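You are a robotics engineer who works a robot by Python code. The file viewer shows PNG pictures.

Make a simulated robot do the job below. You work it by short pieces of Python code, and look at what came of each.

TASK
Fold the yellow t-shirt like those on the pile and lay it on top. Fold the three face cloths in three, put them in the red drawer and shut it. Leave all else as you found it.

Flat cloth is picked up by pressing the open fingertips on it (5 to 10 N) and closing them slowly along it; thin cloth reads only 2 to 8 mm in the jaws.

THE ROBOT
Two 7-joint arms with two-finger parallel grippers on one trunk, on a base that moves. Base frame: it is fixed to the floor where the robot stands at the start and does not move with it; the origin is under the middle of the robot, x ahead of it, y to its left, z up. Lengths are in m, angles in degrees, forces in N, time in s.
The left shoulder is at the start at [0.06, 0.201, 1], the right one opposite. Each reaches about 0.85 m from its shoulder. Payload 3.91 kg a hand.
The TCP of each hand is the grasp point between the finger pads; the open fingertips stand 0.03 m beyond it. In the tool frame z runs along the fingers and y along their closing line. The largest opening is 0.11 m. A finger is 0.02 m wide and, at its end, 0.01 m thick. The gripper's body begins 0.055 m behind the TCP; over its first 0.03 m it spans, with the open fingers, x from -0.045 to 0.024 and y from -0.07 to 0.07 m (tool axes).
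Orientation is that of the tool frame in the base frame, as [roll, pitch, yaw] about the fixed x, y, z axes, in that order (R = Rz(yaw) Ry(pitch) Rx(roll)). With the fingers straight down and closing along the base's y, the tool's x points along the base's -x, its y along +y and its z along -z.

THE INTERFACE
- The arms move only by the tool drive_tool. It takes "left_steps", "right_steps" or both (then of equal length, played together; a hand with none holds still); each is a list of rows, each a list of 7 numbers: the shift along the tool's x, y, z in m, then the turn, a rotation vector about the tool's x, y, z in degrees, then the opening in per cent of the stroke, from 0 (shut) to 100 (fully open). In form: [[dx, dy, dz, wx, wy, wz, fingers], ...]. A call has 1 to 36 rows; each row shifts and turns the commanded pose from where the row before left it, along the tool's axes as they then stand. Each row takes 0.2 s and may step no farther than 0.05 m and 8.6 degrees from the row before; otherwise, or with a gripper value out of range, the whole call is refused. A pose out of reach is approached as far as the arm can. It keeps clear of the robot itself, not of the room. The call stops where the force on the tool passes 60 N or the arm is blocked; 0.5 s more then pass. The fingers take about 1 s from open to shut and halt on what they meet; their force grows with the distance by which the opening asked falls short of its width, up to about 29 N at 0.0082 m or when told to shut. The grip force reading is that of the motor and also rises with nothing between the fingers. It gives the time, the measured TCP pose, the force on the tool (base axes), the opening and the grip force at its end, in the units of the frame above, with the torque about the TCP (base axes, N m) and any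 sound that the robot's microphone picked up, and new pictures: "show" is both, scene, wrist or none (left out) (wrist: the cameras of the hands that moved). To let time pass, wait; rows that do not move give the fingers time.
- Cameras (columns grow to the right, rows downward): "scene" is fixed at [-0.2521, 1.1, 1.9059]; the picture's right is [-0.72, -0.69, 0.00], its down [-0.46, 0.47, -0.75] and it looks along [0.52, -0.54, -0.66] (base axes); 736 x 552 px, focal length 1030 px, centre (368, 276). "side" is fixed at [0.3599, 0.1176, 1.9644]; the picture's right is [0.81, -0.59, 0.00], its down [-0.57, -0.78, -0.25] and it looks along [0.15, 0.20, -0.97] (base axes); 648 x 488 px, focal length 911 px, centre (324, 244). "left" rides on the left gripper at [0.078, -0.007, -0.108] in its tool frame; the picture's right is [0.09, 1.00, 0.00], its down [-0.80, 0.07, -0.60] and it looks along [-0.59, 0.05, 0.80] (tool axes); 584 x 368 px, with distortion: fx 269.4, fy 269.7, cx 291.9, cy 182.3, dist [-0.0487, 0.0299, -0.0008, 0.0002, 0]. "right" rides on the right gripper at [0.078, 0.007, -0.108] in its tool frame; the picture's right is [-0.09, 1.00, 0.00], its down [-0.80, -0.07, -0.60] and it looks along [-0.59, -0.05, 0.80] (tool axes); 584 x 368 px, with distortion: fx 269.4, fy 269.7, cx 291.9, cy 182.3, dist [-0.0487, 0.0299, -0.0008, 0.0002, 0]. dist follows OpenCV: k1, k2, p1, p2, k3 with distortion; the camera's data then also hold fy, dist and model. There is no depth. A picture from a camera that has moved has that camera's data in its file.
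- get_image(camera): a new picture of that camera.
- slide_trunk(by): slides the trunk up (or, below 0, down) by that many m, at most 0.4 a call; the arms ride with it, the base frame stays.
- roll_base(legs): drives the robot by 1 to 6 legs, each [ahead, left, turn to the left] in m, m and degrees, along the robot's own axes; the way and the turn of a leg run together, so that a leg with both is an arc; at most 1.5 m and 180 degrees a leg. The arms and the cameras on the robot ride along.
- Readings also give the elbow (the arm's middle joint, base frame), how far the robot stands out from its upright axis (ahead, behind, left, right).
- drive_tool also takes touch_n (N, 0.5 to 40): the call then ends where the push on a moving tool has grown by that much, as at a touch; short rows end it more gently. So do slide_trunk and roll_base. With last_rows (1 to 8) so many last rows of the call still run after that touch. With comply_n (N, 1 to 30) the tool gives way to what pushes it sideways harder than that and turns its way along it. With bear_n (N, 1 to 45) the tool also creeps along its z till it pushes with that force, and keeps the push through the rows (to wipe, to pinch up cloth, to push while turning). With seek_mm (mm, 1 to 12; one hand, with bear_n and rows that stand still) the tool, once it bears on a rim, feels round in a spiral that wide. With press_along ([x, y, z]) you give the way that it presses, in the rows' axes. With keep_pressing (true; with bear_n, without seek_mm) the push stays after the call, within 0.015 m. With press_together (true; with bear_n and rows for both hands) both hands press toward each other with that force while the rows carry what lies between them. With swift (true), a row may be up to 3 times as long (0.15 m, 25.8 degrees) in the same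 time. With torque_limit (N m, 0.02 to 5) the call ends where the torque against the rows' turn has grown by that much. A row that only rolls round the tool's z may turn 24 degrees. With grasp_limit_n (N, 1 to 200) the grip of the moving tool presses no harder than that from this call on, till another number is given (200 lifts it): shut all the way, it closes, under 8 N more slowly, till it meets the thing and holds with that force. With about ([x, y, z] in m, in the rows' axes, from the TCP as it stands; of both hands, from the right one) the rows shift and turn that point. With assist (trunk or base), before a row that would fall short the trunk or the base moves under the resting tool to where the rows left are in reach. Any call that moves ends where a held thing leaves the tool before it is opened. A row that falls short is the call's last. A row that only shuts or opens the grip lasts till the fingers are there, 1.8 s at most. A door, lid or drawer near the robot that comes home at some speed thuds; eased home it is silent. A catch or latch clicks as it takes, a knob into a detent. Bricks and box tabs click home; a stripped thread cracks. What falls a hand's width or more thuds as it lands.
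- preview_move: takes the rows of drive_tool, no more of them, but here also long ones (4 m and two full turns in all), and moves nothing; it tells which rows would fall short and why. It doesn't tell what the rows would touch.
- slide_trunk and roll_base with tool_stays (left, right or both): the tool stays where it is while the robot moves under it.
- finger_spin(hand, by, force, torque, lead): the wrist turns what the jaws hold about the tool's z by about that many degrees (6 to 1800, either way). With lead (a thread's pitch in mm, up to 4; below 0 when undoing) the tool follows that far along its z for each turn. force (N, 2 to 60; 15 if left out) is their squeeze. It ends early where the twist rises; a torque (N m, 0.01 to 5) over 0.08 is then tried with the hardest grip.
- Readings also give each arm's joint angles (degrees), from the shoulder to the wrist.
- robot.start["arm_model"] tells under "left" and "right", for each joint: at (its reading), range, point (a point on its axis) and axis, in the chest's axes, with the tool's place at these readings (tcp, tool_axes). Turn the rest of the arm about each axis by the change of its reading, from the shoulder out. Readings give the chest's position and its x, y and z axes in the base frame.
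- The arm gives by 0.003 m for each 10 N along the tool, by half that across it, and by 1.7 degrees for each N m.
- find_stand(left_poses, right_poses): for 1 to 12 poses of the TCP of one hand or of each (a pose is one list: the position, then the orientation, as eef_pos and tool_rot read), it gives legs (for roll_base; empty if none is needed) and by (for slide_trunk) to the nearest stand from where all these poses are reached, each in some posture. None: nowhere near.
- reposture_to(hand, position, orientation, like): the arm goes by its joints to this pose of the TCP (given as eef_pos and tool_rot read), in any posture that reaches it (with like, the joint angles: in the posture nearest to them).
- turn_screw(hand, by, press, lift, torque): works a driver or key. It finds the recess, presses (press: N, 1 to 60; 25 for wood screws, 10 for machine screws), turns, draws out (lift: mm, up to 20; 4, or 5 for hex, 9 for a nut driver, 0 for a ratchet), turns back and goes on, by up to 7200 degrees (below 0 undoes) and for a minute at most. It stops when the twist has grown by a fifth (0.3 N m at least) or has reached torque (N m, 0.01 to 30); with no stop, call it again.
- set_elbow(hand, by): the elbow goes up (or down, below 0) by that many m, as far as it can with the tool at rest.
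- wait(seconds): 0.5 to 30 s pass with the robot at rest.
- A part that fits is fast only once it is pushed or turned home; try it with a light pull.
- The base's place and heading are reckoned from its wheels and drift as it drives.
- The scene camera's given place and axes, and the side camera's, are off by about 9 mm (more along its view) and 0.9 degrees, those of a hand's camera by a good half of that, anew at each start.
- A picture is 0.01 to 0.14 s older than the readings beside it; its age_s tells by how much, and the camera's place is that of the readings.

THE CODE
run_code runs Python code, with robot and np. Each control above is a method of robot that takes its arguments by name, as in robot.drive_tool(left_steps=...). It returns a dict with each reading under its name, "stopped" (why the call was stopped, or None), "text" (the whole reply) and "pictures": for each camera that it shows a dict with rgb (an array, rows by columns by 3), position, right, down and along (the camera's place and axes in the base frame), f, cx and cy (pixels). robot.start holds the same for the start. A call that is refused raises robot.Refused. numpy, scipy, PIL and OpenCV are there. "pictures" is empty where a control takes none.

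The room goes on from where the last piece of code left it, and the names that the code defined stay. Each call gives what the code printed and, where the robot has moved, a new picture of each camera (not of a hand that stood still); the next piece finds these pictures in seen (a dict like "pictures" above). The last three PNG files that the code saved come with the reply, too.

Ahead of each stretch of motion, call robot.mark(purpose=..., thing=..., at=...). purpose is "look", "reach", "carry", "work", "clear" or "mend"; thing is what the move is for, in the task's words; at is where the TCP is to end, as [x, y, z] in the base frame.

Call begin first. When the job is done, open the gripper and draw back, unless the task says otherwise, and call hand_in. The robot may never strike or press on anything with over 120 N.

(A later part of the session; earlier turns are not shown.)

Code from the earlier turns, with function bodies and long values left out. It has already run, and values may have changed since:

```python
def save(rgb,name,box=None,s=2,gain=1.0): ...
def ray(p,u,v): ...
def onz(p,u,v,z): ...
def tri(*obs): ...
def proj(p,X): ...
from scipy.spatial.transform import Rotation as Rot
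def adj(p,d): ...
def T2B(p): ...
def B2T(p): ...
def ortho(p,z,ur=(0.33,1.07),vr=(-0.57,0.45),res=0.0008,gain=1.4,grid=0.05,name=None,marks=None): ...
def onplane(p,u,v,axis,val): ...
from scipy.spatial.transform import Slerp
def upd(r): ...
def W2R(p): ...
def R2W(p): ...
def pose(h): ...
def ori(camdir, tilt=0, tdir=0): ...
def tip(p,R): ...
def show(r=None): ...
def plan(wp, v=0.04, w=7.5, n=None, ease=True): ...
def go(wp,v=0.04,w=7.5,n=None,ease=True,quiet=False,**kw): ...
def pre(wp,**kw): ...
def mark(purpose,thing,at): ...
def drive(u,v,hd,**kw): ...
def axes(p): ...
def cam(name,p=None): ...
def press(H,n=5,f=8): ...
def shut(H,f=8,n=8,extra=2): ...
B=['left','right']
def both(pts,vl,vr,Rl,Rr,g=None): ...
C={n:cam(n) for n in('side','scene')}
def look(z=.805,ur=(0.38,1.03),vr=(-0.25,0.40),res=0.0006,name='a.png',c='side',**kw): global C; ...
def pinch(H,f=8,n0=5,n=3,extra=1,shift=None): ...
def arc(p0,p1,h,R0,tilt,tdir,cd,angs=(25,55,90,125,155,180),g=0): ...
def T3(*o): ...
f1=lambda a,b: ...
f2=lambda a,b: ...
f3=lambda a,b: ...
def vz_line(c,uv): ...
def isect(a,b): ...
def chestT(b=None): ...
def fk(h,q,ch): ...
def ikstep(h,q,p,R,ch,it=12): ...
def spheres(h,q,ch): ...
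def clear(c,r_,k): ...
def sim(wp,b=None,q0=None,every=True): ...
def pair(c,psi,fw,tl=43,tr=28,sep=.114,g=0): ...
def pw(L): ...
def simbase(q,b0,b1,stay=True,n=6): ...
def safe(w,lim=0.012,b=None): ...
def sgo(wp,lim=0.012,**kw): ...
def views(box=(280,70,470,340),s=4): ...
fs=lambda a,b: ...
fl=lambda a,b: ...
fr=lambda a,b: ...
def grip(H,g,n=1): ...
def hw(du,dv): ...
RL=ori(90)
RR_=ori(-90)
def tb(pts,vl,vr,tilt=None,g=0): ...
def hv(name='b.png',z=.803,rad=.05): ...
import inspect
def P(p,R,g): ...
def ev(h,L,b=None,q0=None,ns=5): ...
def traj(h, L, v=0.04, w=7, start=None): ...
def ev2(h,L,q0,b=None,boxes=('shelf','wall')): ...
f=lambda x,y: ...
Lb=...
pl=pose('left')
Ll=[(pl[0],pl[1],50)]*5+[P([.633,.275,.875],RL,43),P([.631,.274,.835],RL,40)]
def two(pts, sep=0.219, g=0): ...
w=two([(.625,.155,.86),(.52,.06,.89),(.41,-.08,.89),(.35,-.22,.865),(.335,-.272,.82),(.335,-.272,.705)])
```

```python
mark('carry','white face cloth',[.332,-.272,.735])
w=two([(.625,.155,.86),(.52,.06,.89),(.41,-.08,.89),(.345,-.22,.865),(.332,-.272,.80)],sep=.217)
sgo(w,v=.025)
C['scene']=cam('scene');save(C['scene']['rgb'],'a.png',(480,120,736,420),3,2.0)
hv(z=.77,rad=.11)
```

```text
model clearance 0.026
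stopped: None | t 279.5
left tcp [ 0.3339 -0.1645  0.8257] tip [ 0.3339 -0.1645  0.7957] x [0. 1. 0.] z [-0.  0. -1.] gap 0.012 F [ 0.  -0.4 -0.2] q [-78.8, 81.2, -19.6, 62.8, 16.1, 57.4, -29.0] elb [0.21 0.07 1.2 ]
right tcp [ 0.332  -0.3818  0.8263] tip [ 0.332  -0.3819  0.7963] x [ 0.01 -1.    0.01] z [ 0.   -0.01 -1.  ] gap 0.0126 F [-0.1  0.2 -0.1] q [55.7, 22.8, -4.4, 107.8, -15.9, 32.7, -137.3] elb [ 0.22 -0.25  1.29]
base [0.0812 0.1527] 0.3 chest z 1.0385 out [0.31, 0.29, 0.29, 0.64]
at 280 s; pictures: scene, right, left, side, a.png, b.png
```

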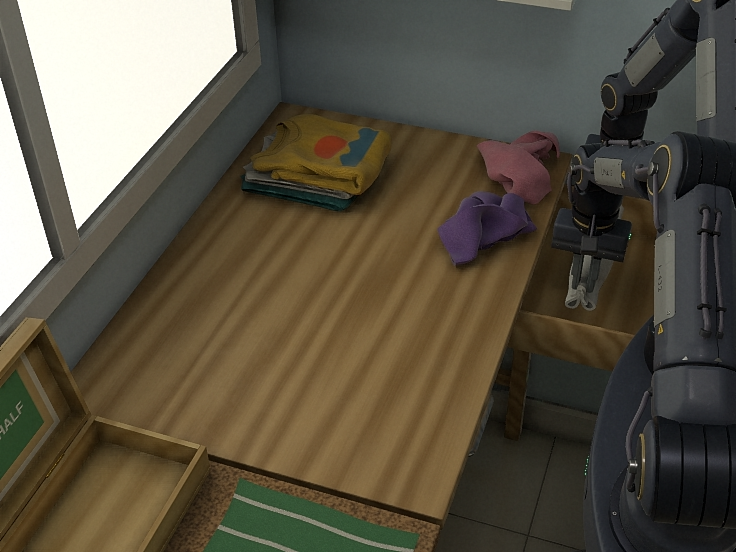

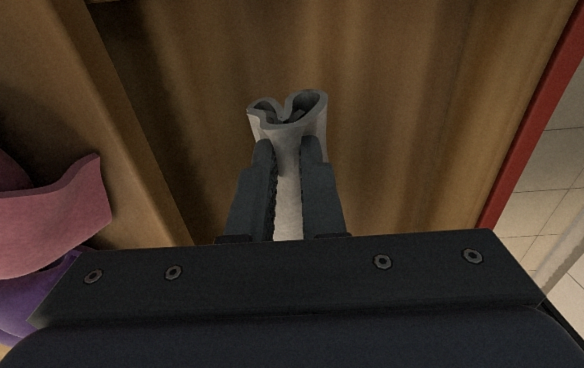

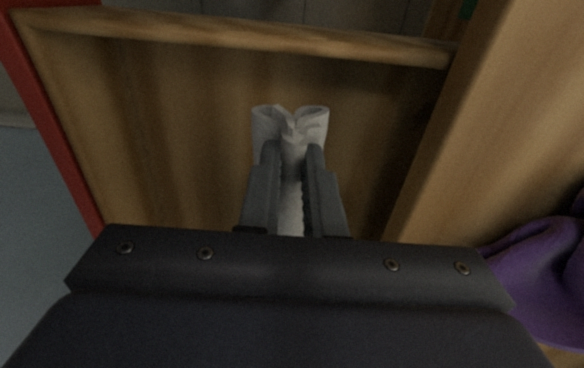

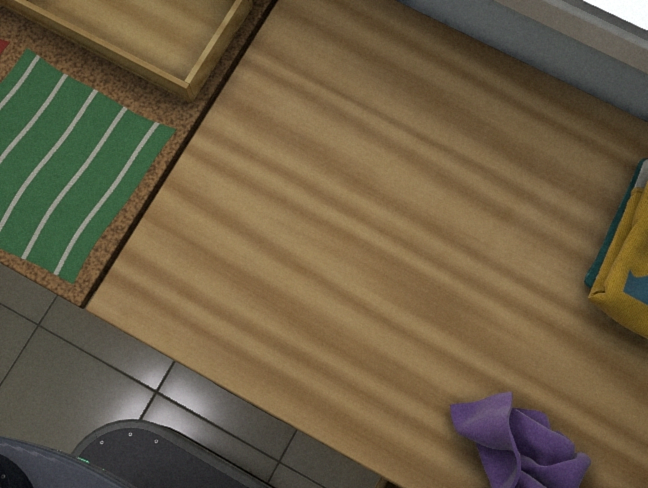

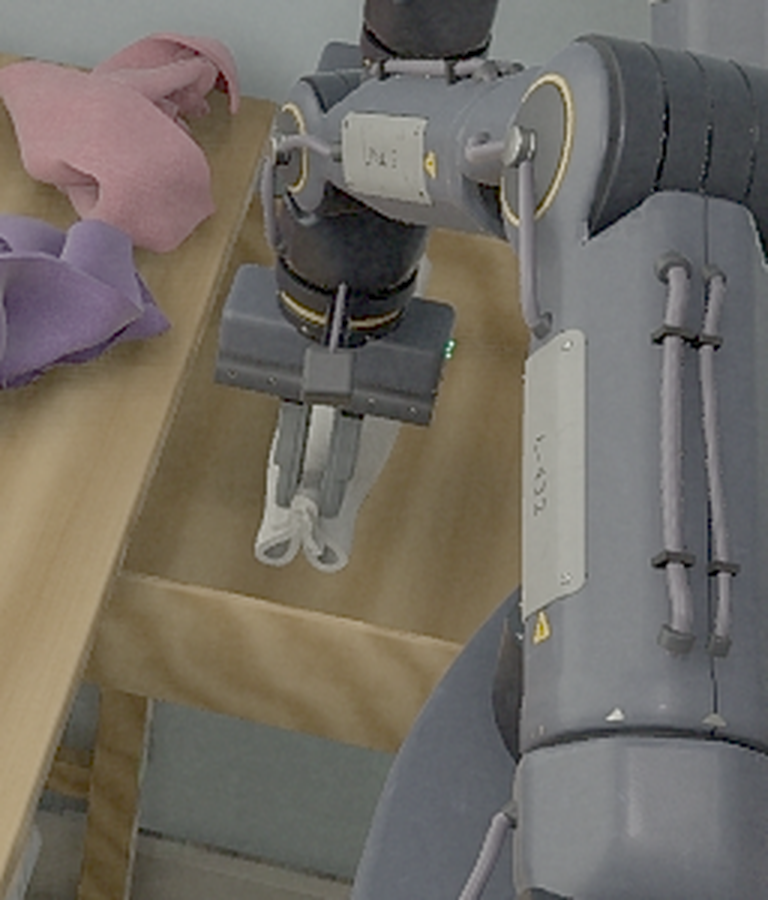

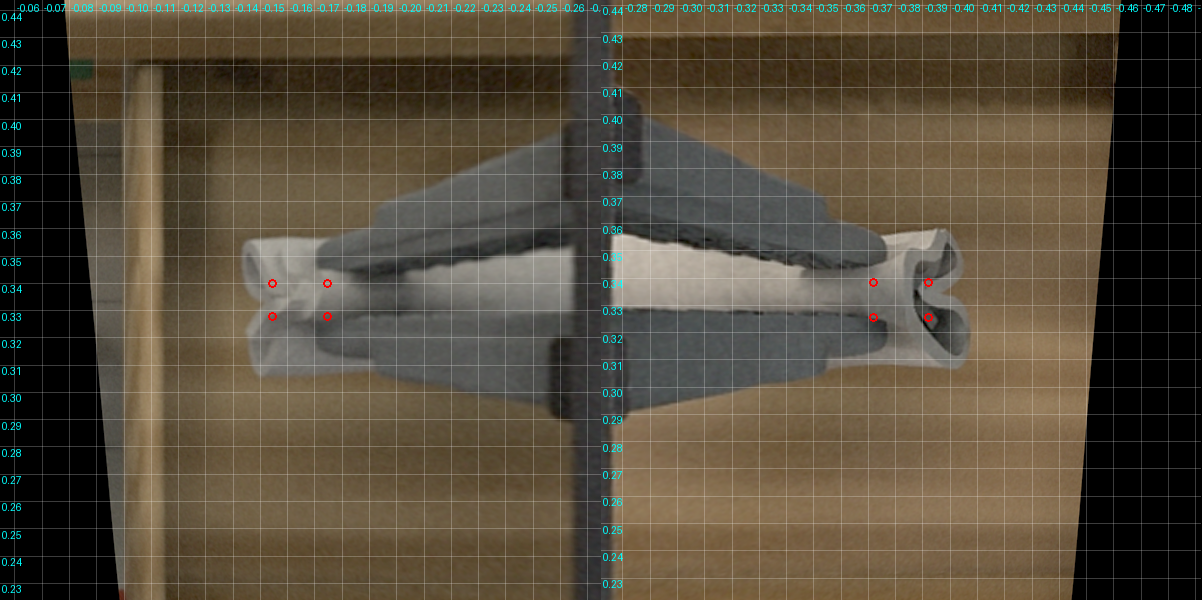

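```python
mark('carry','white face cloth',[.333,-.273,.73])
sgo(two([(.333,-.273,.722)],sep=.219),v=.018,quiet=True)
r=go(two([(.333,-.273,.69)],sep=.221),v=.005,ease=False,touch_n=3)
C['left']=cam('left');C['right']=cam('right')
save(C['left']['rgb'],'b.png',(150,40,440,240),4,2);save(C['right']['rgb'],'c.png',(150,40,440,240),4,2)
```

```text
model clearance 0.024
stopped: stopped in row 5 (right hand): the force on the tool changed by as much as was asked; the commanded pose now lies on the row's line, as far along as the tool got | t 283.3
left tcp [ 0.3336 -0.1636  0.7396] tip [ 0.3335 -0.1636  0.7096] x [-0.  1. -0.] z [-0. -0. -1.] gap 0.012 F [-0.1 -0.7  1. ] q [-76.7, 90.8, -17.4, 60.4, 15.9, 49.7, -28.7] elb [0.22 0.05 1.15]
right tcp [ 0.3335 -0.3832  0.74  ] tip [ 0.3334 -0.3833  0.71  ] x [-0.01 -1.    0.  ] z [-0. -0. -1.] gap 0.0126 F [-0.   0.4  1.9] q [57.1, 36.5, -5.5, 104.8, -17.5, 21.9, -135.2] elb [ 0.25 -0.3   1.24]
base [0.0812 0.1527] 0.3 chest z 1.0384 out [0.31, 0.29, 0.29, 0.64]
at 283 s; pictures: scene, right, left, side, b.png, c.png
```

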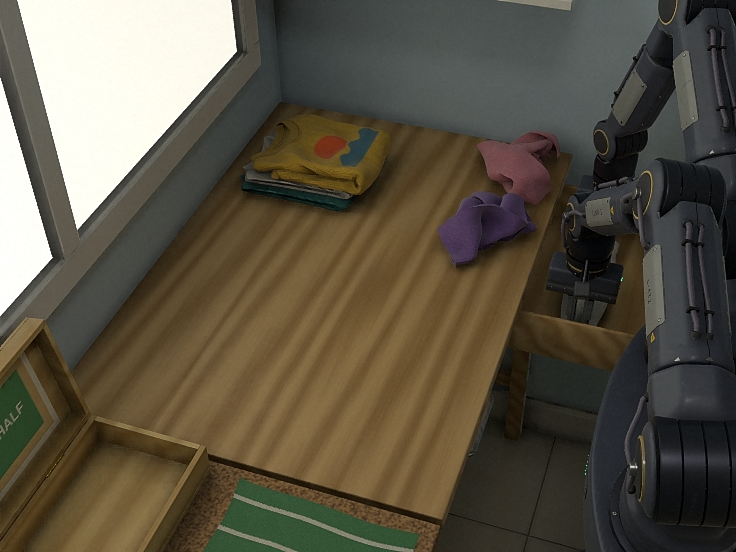

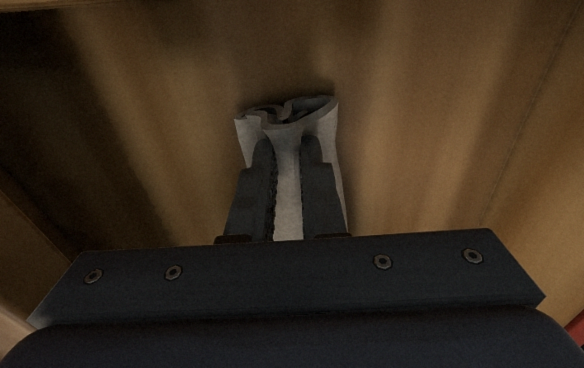

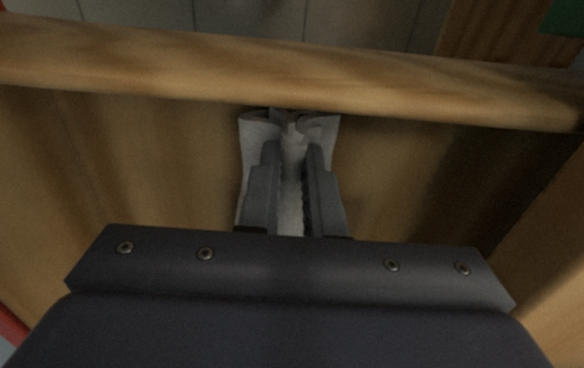

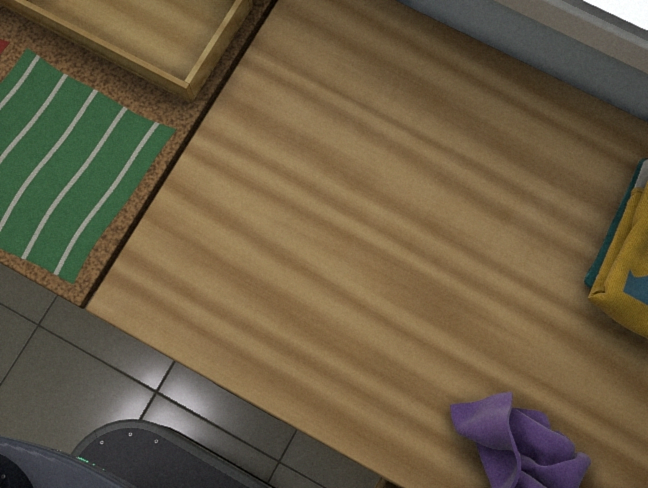

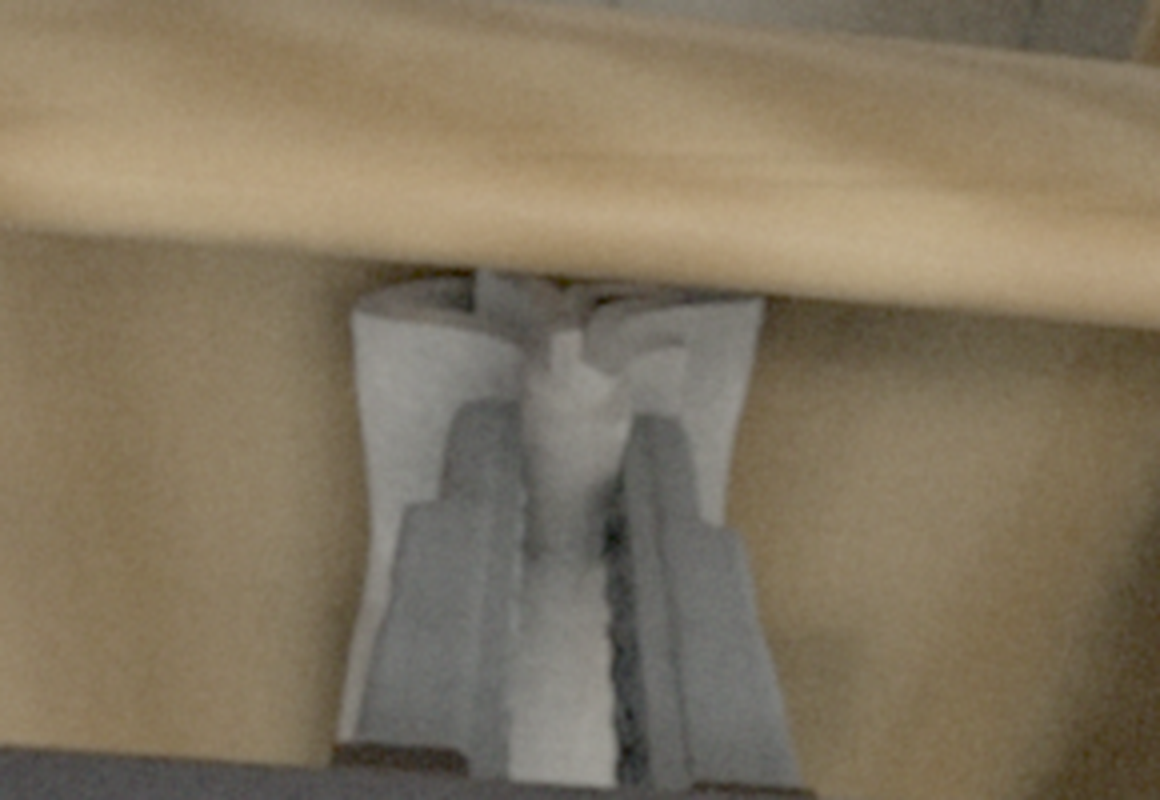

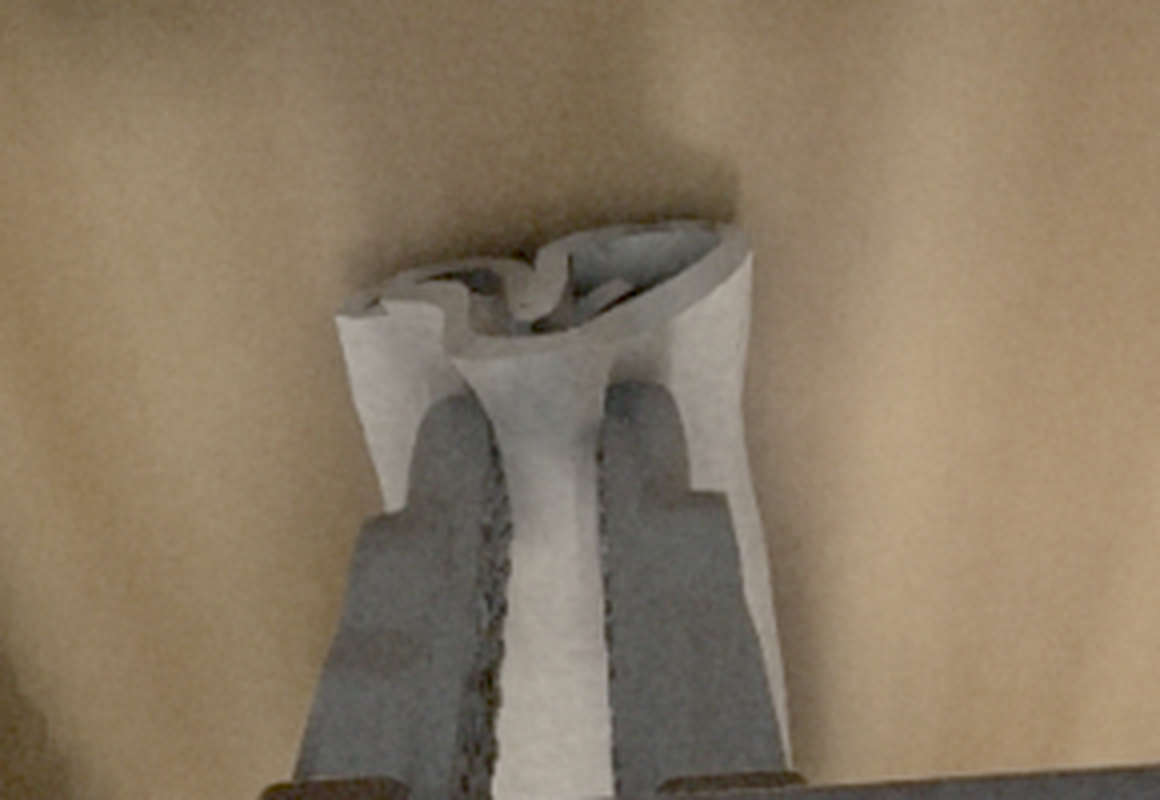

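```python
mark('clear','white face cloth',[.333,-.273,.83])
go(two([(.333,-.273,.709)],sep=.22,g=39),n=4,ease=False,quiet=True)
grip(B,39)
sgo(two([(.332,-.273,.80)],sep=.22,g=39),v=.025)
C['scene']=cam('scene');save(C['scene']['rgb'],'a.png',(480,120,736,420),3,2.0)
hv(z=.71,rad=.11)
```

```text
gaps 0.0431 0.0428 grip 0.0 0.0 None
model clearance 0.024
stopped: None | t 286.9
left tcp [ 0.3315 -0.162   0.8302] tip [ 0.3316 -0.162   0.8002] x [ 0.  1. -0.] z [ 0.01 -0.   -1.  ] gap 0.0431 F [ 0.3 -0.3 -0.5] q [-78.5, 79.9, -18.0, 64.1, 13.7, 56.7, -27.6] elb [0.21 0.07 1.21]
right tcp [ 0.3314 -0.3827  0.83  ] tip [ 0.3315 -0.3827  0.8   ] x [ 0. -1. -0.] z [ 0.  0. -1.] gap 0.0428 F [-0.3  0.6  0.2] q [57.6, 22.3, -2.3, 107.4, -16.4, 33.8, -137.1] elb [ 0.21 -0.25  1.3 ]
base [0.0812 0.1527] 0.3 chest z 1.0385 out [0.31, 0.29, 0.29, 0.64]
at 287 s; pictures: scene, right, left, side, a.png, b.png
```

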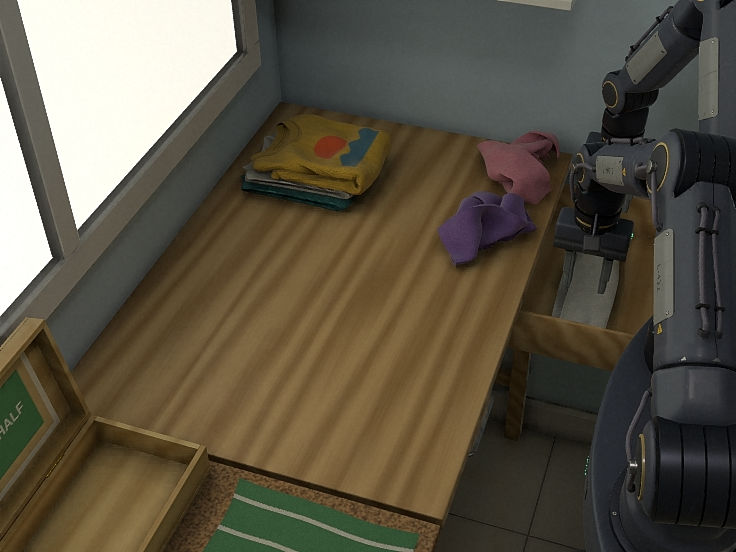

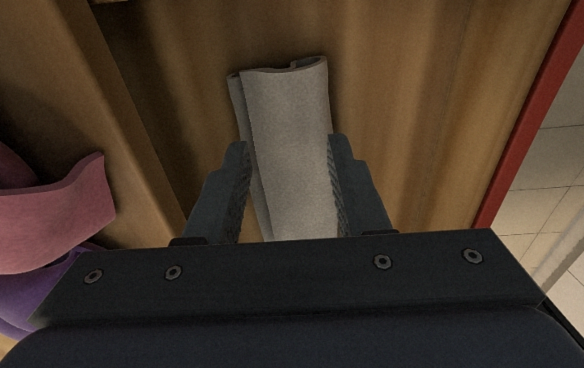

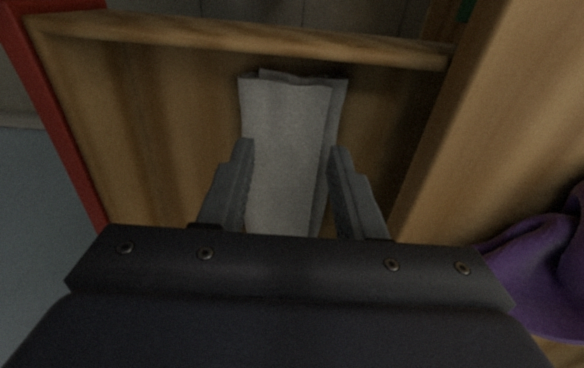

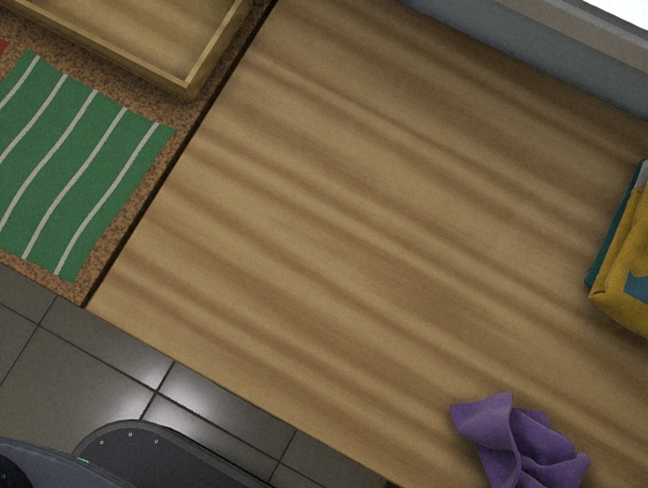

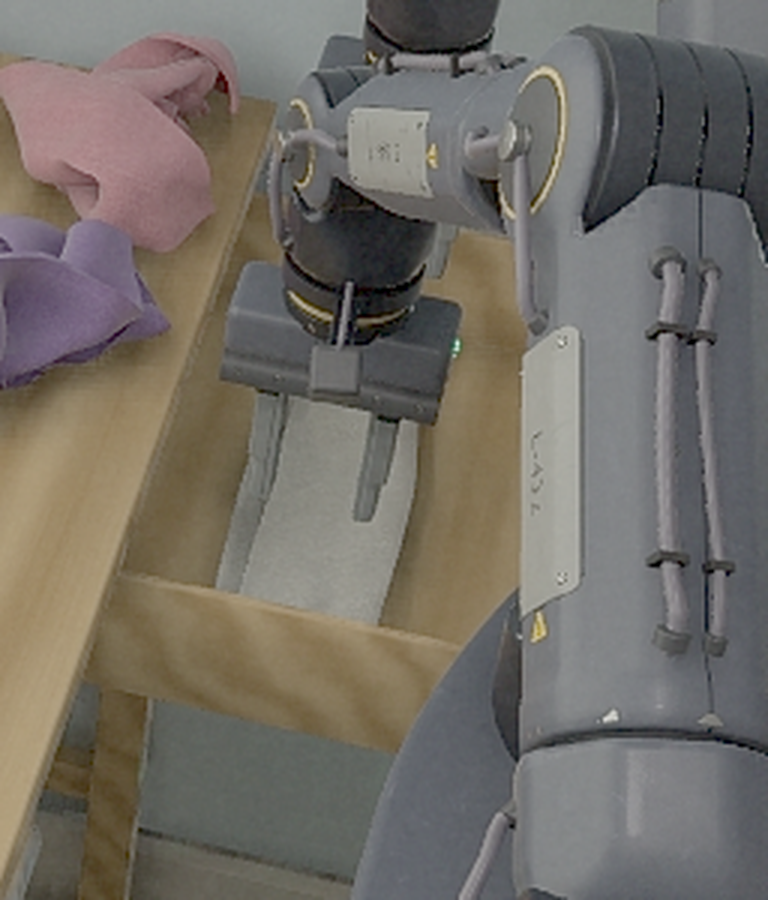

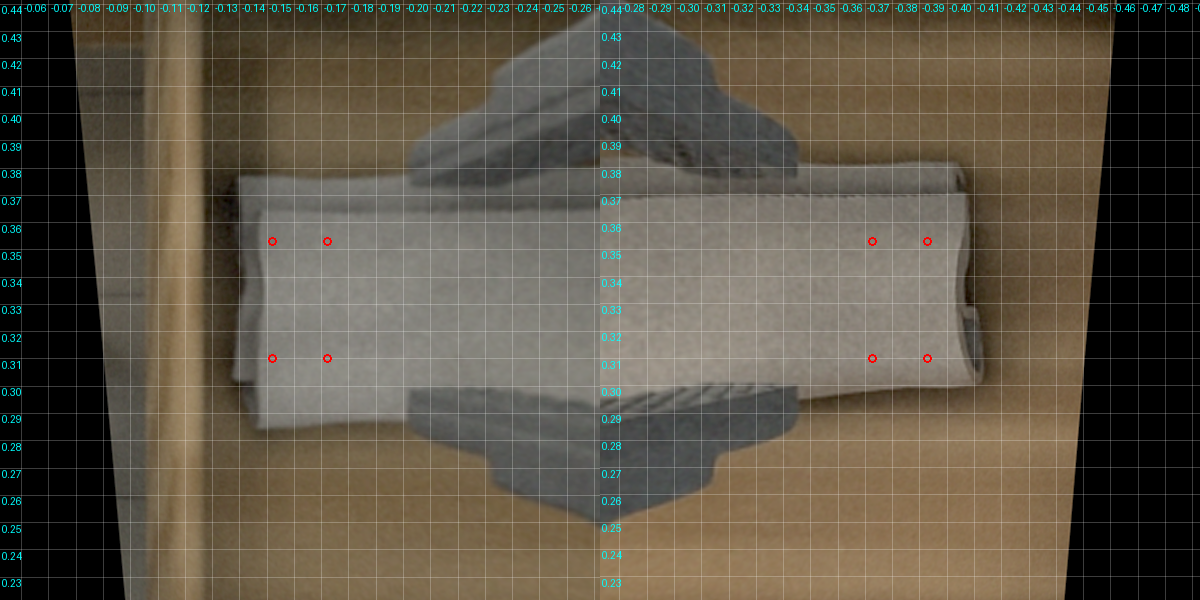

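```python
for c in('scene','side','left','right'):C[c]=cam(c)
save(C['scene']['rgb'],'a.png',(425,115,575,280),7,2.2)
save(C['side']['rgb'],'b.png',(435,380,605,488),7,2.2)
save(C['left']['rgb'],'c.png',(440,170,584,368),5,3)
```

```text
at 287 s; pictures: a.png, b.png, c.png
```

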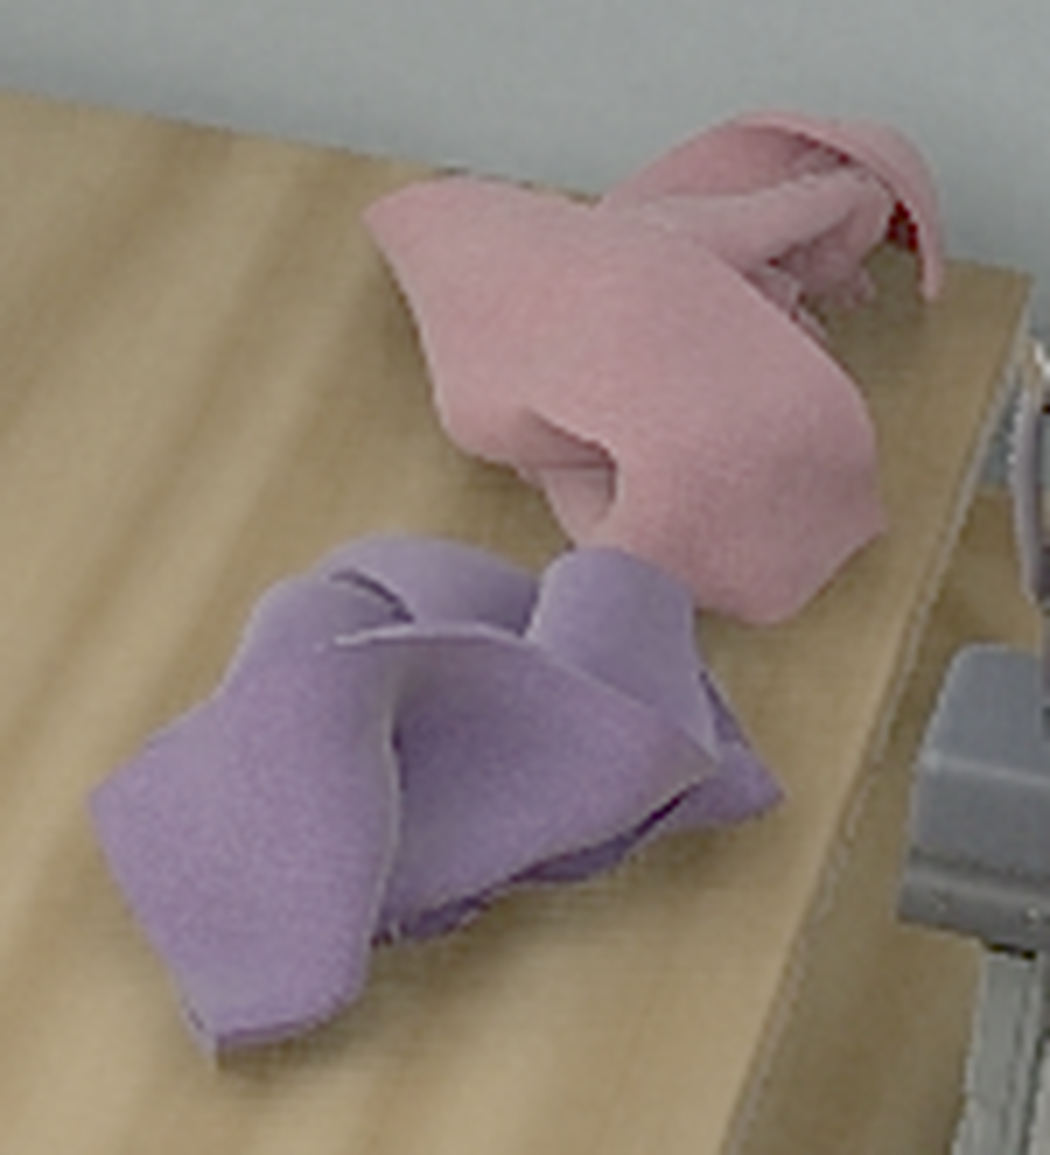

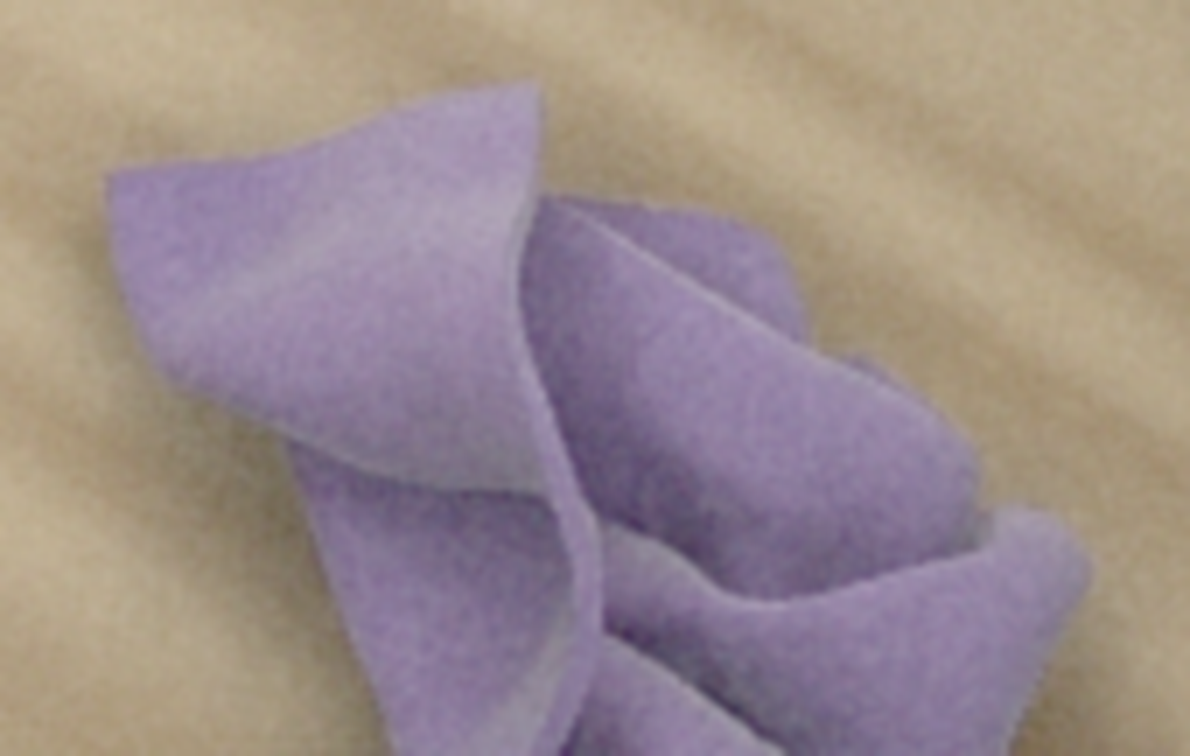

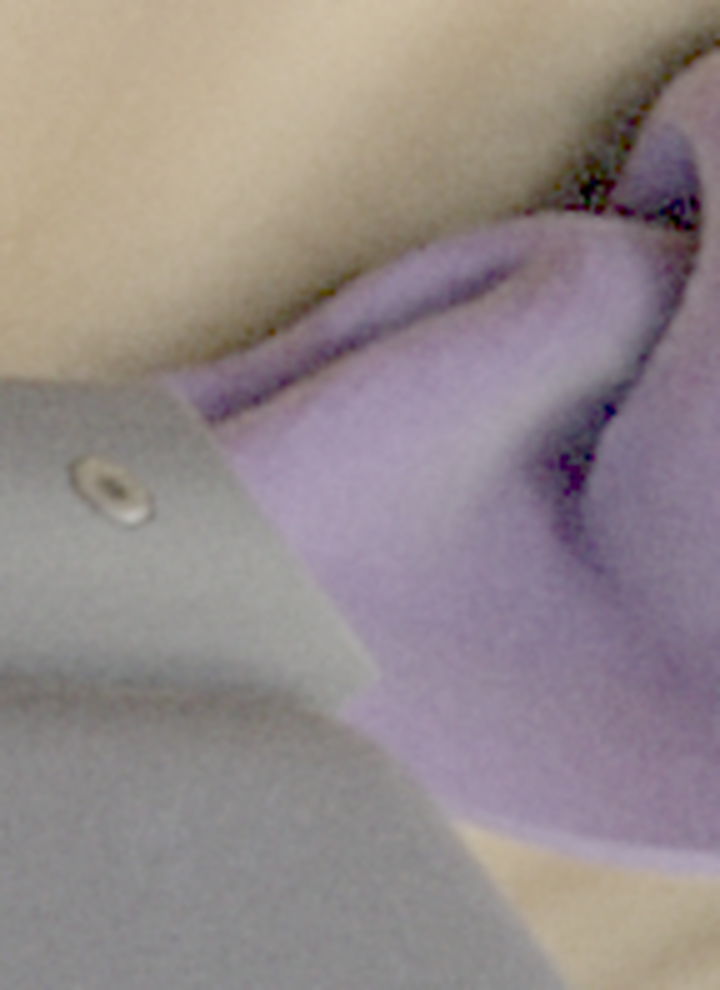

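```python
w={'left':[P([.355,-.10,.865],RL,38),P([.47,.06,.93],RL,38)],'right':[P([.345,-.34,.87],RR_,36),P([.485,-.225,.905],RR_,33)]}
mark('reach','purple face cloth',[.485,-.225,.935])
sgo(w,v=.035)
for c in('scene','side','left','right'):C[c]=cam(c)
save(C['right']['rgb'],'c.png',(60,0,480,250),3,1.8);save(C['left']['rgb'],'b.png',(200,100,500,260),4,2)
```

```text
model clearance 0.022
stopped: None | t 289.6
left tcp [0.4703 0.0614 0.9586] tip [0.4702 0.0612 0.9286] x [-0.    1.   -0.01] z [-0.   -0.01 -1.  ] gap 0.0431 F [ 0.1 -0.3  0.1] q [-61.9, 48.2, -26.3, 90.2, 5.5, 58.4, -52.4] elb [0.26 0.23 1.33]
right tcp [ 0.4849 -0.2242  0.9351] tip [ 0.4848 -0.2241  0.9051] x [ 0. -1. -0.] z [-0.  0. -1.] gap 0.037 F [ 0.1 -0.  -0.2] q [28.1, 17.6, 8.1, 104.4, -26.6, 53.8, -95.2] elb [ 0.23 -0.2   1.32]
base [0.0812 0.1527] 0.3 chest z 1.0391 out [0.46, 0.29, 0.29, 0.48]
at 290 s; pictures: scene, right, left, side, c.png, b.png
```

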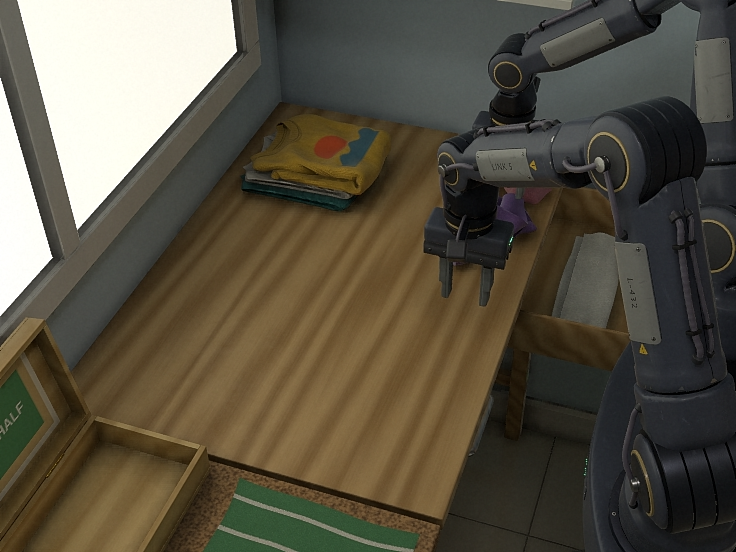

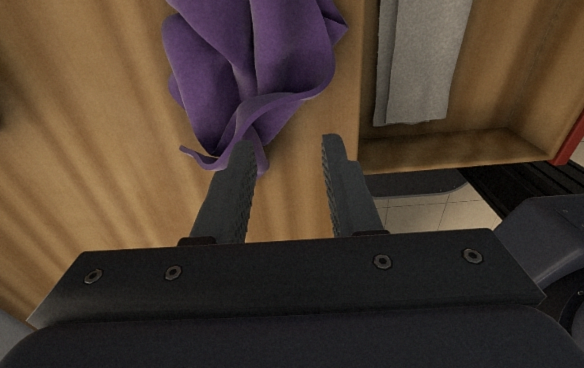

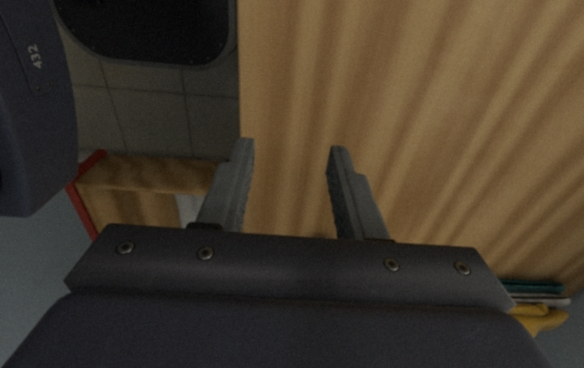

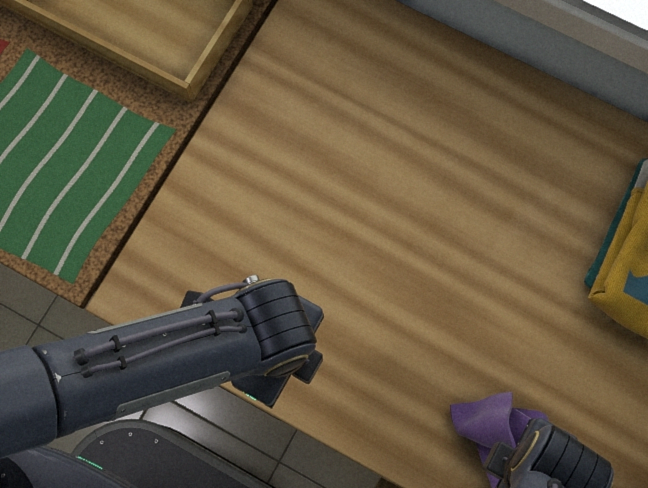

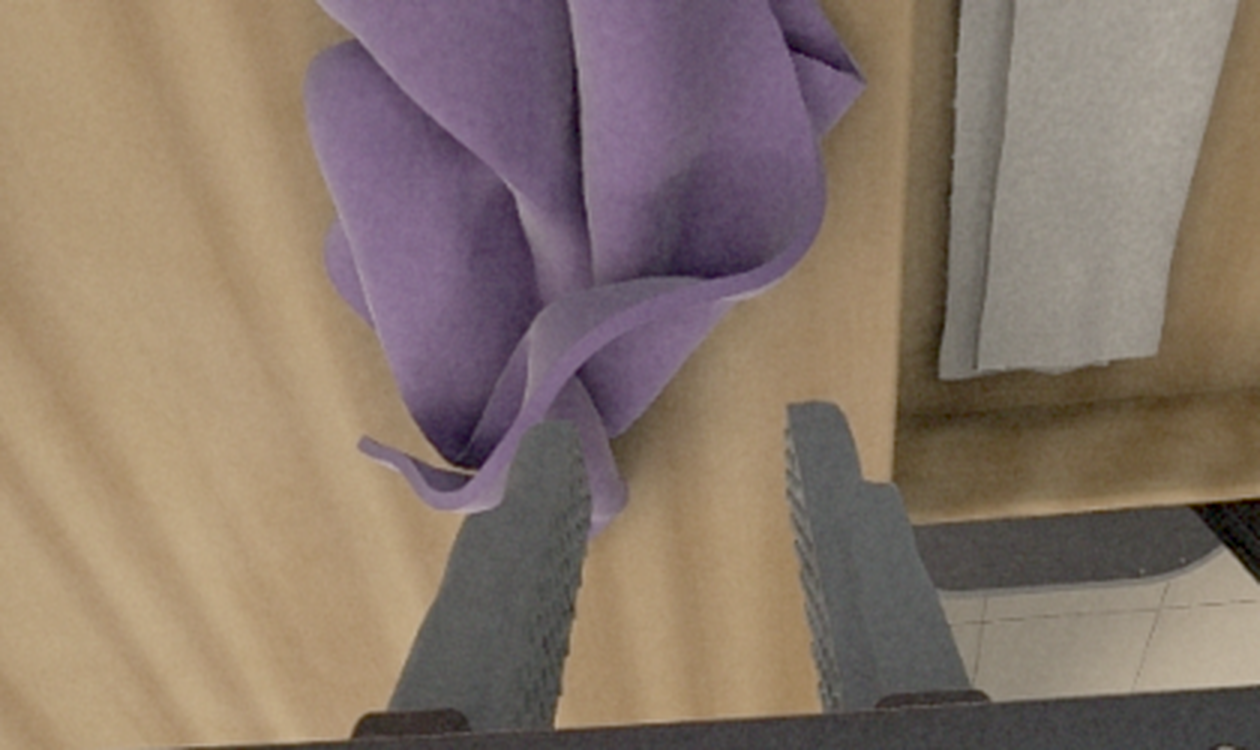

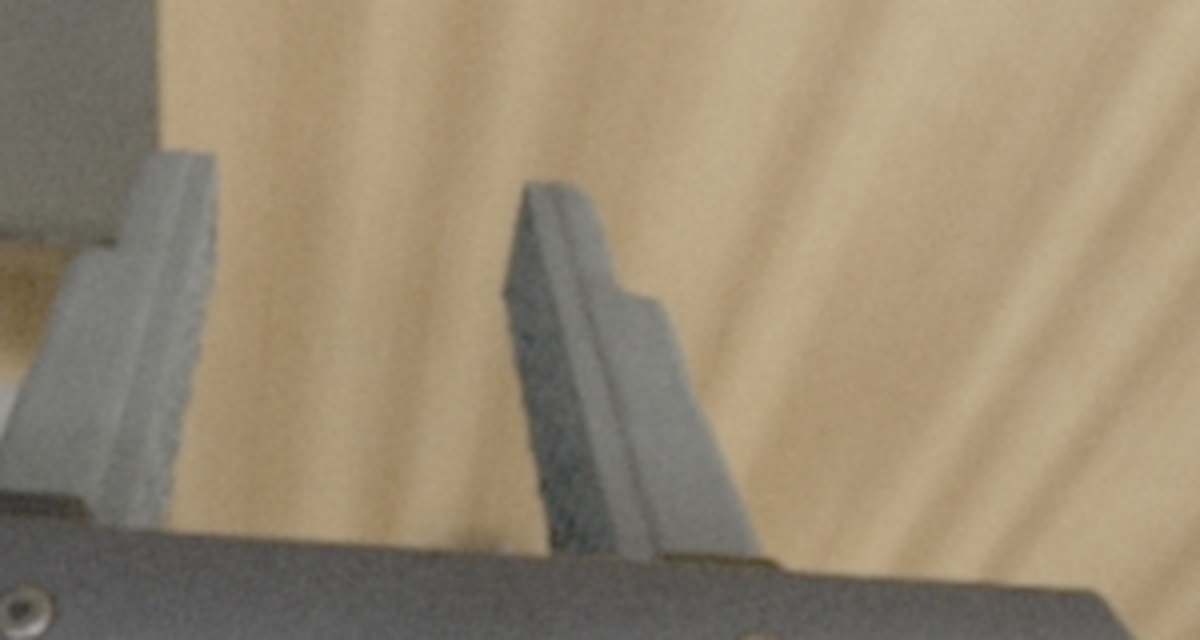

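```python
cr,cd=C['right'],C['side']
sd=lambda x,y:(cd,435+x/7,380+y/7);rr=lambda x,y:(cr,60+x/3,y/3)
print('corner',T3(sd(537,84),rr(362,441)))
print('low tip',T3(sd(108,175),rr(595,535)))
# hem A: match along epipolar lines
hemR=np.array([(362,441),(400,463),(430,495),(470,497),(500,462),(530,415),(575,358),(620,325),(700,295),(770,275)],float)
hr=np.c_[np.interp(np.linspace(0,9,200),range(10),hemR[:,0]),np.interp(np.linspace(0,9,200),range(10),hemR[:,1])]
for s in[(538,130),(532,190),(520,250),(522,330),(545,420),(575,500)]:
    c=sorted([(T3(sd(*s),rr(*q))[1][0],i) for i,q in enumerate(hr)])[:1]
    print(s,[(T3(sd(*s),rr(*hr[i]))[0].round(3),round(e,4),hr[i].round()) for e,i in c])
save(cr['rgb'],'c.png',(160,110,290,190),9,1.8)
```

```text
corner (array([ 0.5867, -0.1915,  0.8277]), [0.0002, 0.0002])
low tip (array([ 0.5332, -0.1334,  0.803 ]), [0.0055, 0.0055])
(538, 130) [(array([ 0.577, -0.194,  0.839]), 0.0001, array([379., 451.]))]
(532, 190) [(array([ 0.565, -0.195,  0.853]), 0.0, array([404., 467.]))]
(520, 250) [(array([ 0.552, -0.196,  0.869]), 0.0001, array([433., 495.]))]
(522, 330) [(array([ 0.539, -0.201,  0.879]), 0.0001, array([471., 496.]))]
(545, 420) [(array([ 0.528, -0.211,  0.876]), 0.0001, array([509., 448.]))]
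(575, 500) [(array([ 0.519, -0.221,  0.875]), 0.0001, array([539., 404.]))]
at 290 s; pictures: c.png
```

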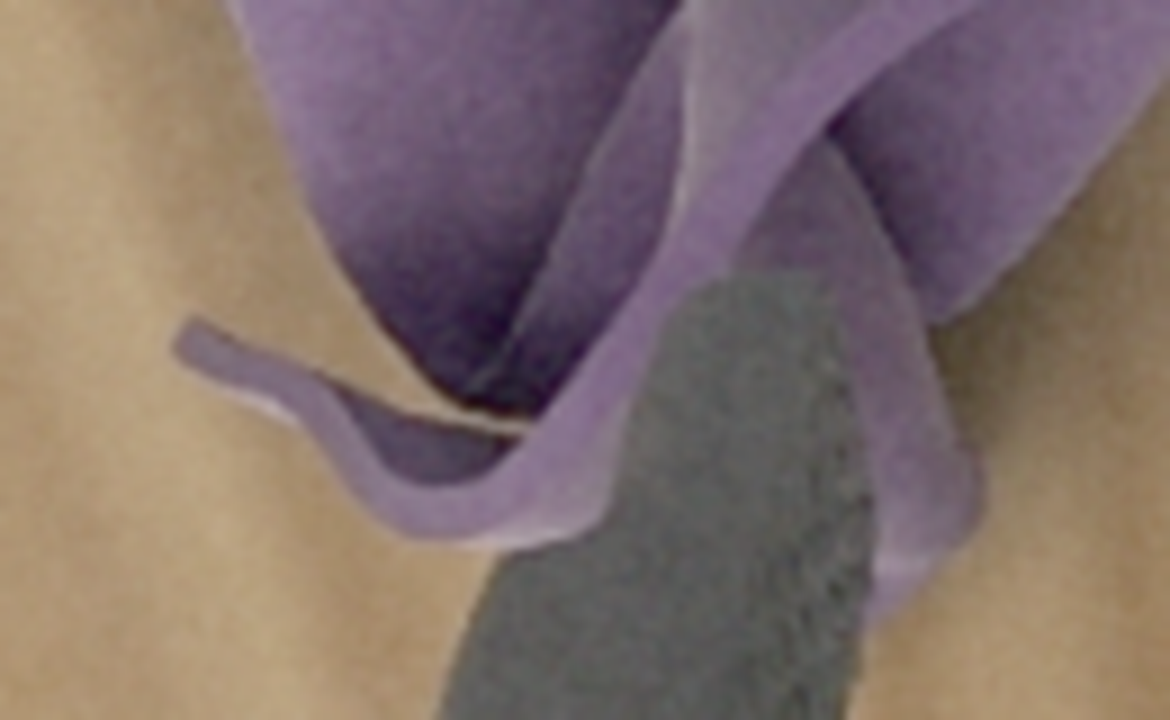

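```python
cs=C['scene'];sc=lambda x,y:(cs,425+x/7,115+y/7)
print(T3(sd(537,84),sc(90,803)),T3(sd(108,175),sc(215,1055)))
for s in[(470,90),(400,107),(290,150)]:
    c=min([(T3(sd(*s),sc(90+125*t,803+252*t))[1][0],t) for t in np.linspace(0,1,60)]);t=c[1];print(s,T3(sd(*s),sc(90+125*t,803+252*t))[0].round(4),round(t,2))
nv=lambda x:np.array(x,float)/np.linalg.norm(x)
cor=np.array([.5867,-.1915,.8277]);dA=nv([-.65,-.09,.76]);dB=nv([-.60,.71,-.35]);dB=nv(dB-dA*(dA@dB));n=np.cross(dB,dA);print(dB,n)
def frame(z,x):
    z=nv(z);x=nv(x-z*(z@x));return Rot.from_matrix(np.c_[x,np.cross(z,x),z])
for th in(35,45):
    e=np.cos(np.radians(th))*dB-np.sin(np.radians(th))*dA;Rg=frame(e,-dA);tp=cor+.006*dA+.02*dB
    print(th,e.round(2),Rg.apply([1,0,0]).round(2),tp.round(3),'body low',[(tip(tp,Rg)+Rg.apply([x,y,-.055])).round(3) for x in(-.045,.024) for y in(-.07,.07)])
    sim({'right':[P([.55,-.215,.905],Slerp([0,1],Rot.concatenate([RR_,Rg]))(.6),30),P(tp-.055*e,Rg,25),P(tp,Rg,25)]})
```

```text
(array([ 0.5851, -0.1912,  0.8305]), [0.0009, 0.0009]) (array([ 0.5368, -0.1334,  0.8117]), [0.0008, 0.0008])
(470, 90) [ 0.5787 -0.1809  0.8332] 0.08
(400, 107) [ 0.5708 -0.1716  0.8306] 0.24
(290, 150) [ 0.5565 -0.1592  0.8181] 0.58
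[-0.5661  0.7215 -0.3987] [0.5104 0.6866 0.5178]
35 [-0.09  0.64 -0.76] [ 0.85 -0.34 -0.39] [ 0.571 -0.178  0.824] body low [array([ 0.577, -0.169,  0.943]), array([ 0.505, -0.265,  0.87 ]), array([ 0.636, -0.192,  0.916]), array([ 0.564, -0.288,  0.843])]
0 err 0.000 {'shelf': (-0.023, 'r', 13)} ('r', [44, 32, 22, 83, -7, 67, -148], [0.27, -0.26, 1.26])
1 err 0.000 {'shelf': (-0.023, 'r', 13)} ('r', [47, 51, 28, 63, -6, 84, -174], [0.32, -0.3, 1.17])
2 err 0.000 {'shelf': (0.015, 'r', 10), 'table': (0.055, 'r', 21)} ('r', [47, 53, 28, 70, -6, 75, -174], [0.33, -0.3, 1.16])
45 [ 0.06  0.57 -0.82] [ 0.86 -0.45 -0.25] [ 0.571 -0.178  0.824] body low [array([ 0.564, -0.158,  0.941]), array([ 0.492, -0.254,  0.869]), array([ 0.623, -0.189,  0.924]), array([ 0.551, -0.285,  0.851])]
0 err 0.000 {'shelf': (-0.012, 'r', 14)} ('r', [44, 28, 22, 89, -8, 59, -147], [0.26, -0.25, 1.28])
1 err 0.000 {'shelf': (-0.019, 'r', 13)} ('r', [51, 42, 29, 77, -5, 69, -174], [0.29, -0.3, 1.21])
2 err 0.000 {'shelf': (0.008, 'r', 12), 'table': (0.061, 'r', 21)} ('r', [49, 46, 28, 81, -6, 61, -174], [0.3, -0.3, 1.19])
at 290 s; pictures: none, as the robot has not moved
```

```python
cor=np.array([.586,-.1913,.829])
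for cdir,tl,td in((-45,25,55),(-50,22,60),(-45,28,65)):
    Rg=ori(cdir,tl,td);e=Rg.apply([0,0,1]);tp=cor+.004*dA+.019*dB
    print('y.n',round(Rg.apply([0,1,0])@n,2),'e.n',round(e@n,2),'e.dB',round(e@dB,2),tp.round(3))
    sim({'right':[P([.53,-.215,.905],Slerp([0,1],Rot.concatenate([RR_,Rg]))(.6),30),P(tp-.055*e,Rg,27),P(tp,Rg,27)]})
```

```text
y.n -0.98 e.n -0.11 e.dB 0.47 [ 0.573 -0.178  0.824]
0 err 0.000 {'shelf': (0.018, 'r', 15)} ('r', [40, 20, 18, 101, -14, 47, -134], [0.23, -0.23, 1.31])
1 err 0.000 {'shelf': (0.009, 'r', 13)} ('r', [49, 29, 26, 97, -8, 44, -159], [0.25, -0.26, 1.27])
2 err 0.000 {'shelf': (0.011, 'r', 13)} ('r', [45, 36, 24, 97, -11, 37, -156], [0.28, -0.27, 1.25])
y.n -0.96 e.n -0.16 e.dB 0.5 [ 0.573 -0.178  0.824]
0 err 0.000 {'shelf': (0.019, 'r', 15)} ('r', [38, 21, 17, 99, -15, 50, -130], [0.24, -0.23, 1.31])
1 err 0.000 {'shelf': (0.007, 'r', 13)} ('r', [44, 30, 24, 94, -11, 48, -150], [0.26, -0.26, 1.27])
2 err 0.000 {'shelf': (0.009, 'r', 13)} ('r', [42, 37, 21, 95, -13, 40, -148], [0.29, -0.27, 1.25])
y.n -0.98 e.n -0.06 e.dB 0.55 [ 0.573 -0.178  0.824]
0 err 0.000 {'shelf': (0.008, 'r', 15)} ('r', [42, 22, 19, 98, -11, 50, -137], [0.24, -0.23, 1.3])
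1 err 0.000 {'shelf': (-0.002, 'r', 13)} ('r', [50, 33, 27, 92, -5, 51, -162], [0.26, -0.28, 1.26])
2 err 0.000 {'shelf': (0.002, 'r', 13)} ('r', [47, 39, 25, 93, -7, 43, -160], [0.29, -0.28, 1.23])
at 290 s; pictures: none, as the robot has not moved
```

```python
Rg=ori(-50,21,40);e=Rg.apply([0,0,1]);tp=cor+.004*dA+.019*dB
print('y.n',round(Rg.apply([0,1,0])@n,2),'e.n',round(e@n,2))
w={'right':[P([.53,-.205,.91],Slerp([0,1],Rot.concatenate([RR_,Rg]))(.65),32),P(tp-.05*e+[.003,.003,0],Rg,30)],'left':[P([.48,.16,.945],RL,38),P([.485,.24,.95],RL,38)]}
mark('reach','purple face cloth',list(tip(tp,Rg)))
sgo(w,v=.03,w=7,lim=.015)
C['right']=cam('right');save(C['right']['rgb'],'c.png',(170,40,410,240),5,1.8)
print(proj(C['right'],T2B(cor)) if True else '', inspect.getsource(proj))
```

```text
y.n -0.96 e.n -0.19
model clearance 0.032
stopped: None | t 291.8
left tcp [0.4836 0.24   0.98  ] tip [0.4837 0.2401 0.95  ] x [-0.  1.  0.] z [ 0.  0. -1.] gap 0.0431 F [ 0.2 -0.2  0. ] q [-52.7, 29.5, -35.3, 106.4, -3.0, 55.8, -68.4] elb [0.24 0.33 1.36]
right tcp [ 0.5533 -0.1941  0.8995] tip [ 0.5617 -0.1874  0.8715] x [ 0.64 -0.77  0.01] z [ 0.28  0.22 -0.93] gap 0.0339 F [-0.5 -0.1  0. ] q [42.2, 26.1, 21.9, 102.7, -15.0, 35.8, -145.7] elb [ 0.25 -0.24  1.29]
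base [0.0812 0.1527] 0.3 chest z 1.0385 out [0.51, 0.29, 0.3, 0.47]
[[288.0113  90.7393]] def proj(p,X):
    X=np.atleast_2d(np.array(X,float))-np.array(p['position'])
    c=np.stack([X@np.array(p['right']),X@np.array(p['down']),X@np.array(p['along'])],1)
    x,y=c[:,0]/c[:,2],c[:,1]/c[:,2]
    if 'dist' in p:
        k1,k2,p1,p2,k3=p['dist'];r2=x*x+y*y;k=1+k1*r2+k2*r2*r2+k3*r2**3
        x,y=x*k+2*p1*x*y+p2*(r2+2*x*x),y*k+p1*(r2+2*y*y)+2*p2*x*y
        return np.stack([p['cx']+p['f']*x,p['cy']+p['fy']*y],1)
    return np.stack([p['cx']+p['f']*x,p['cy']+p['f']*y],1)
at 292 s; pictures: scene, right, left, side, c.png
```

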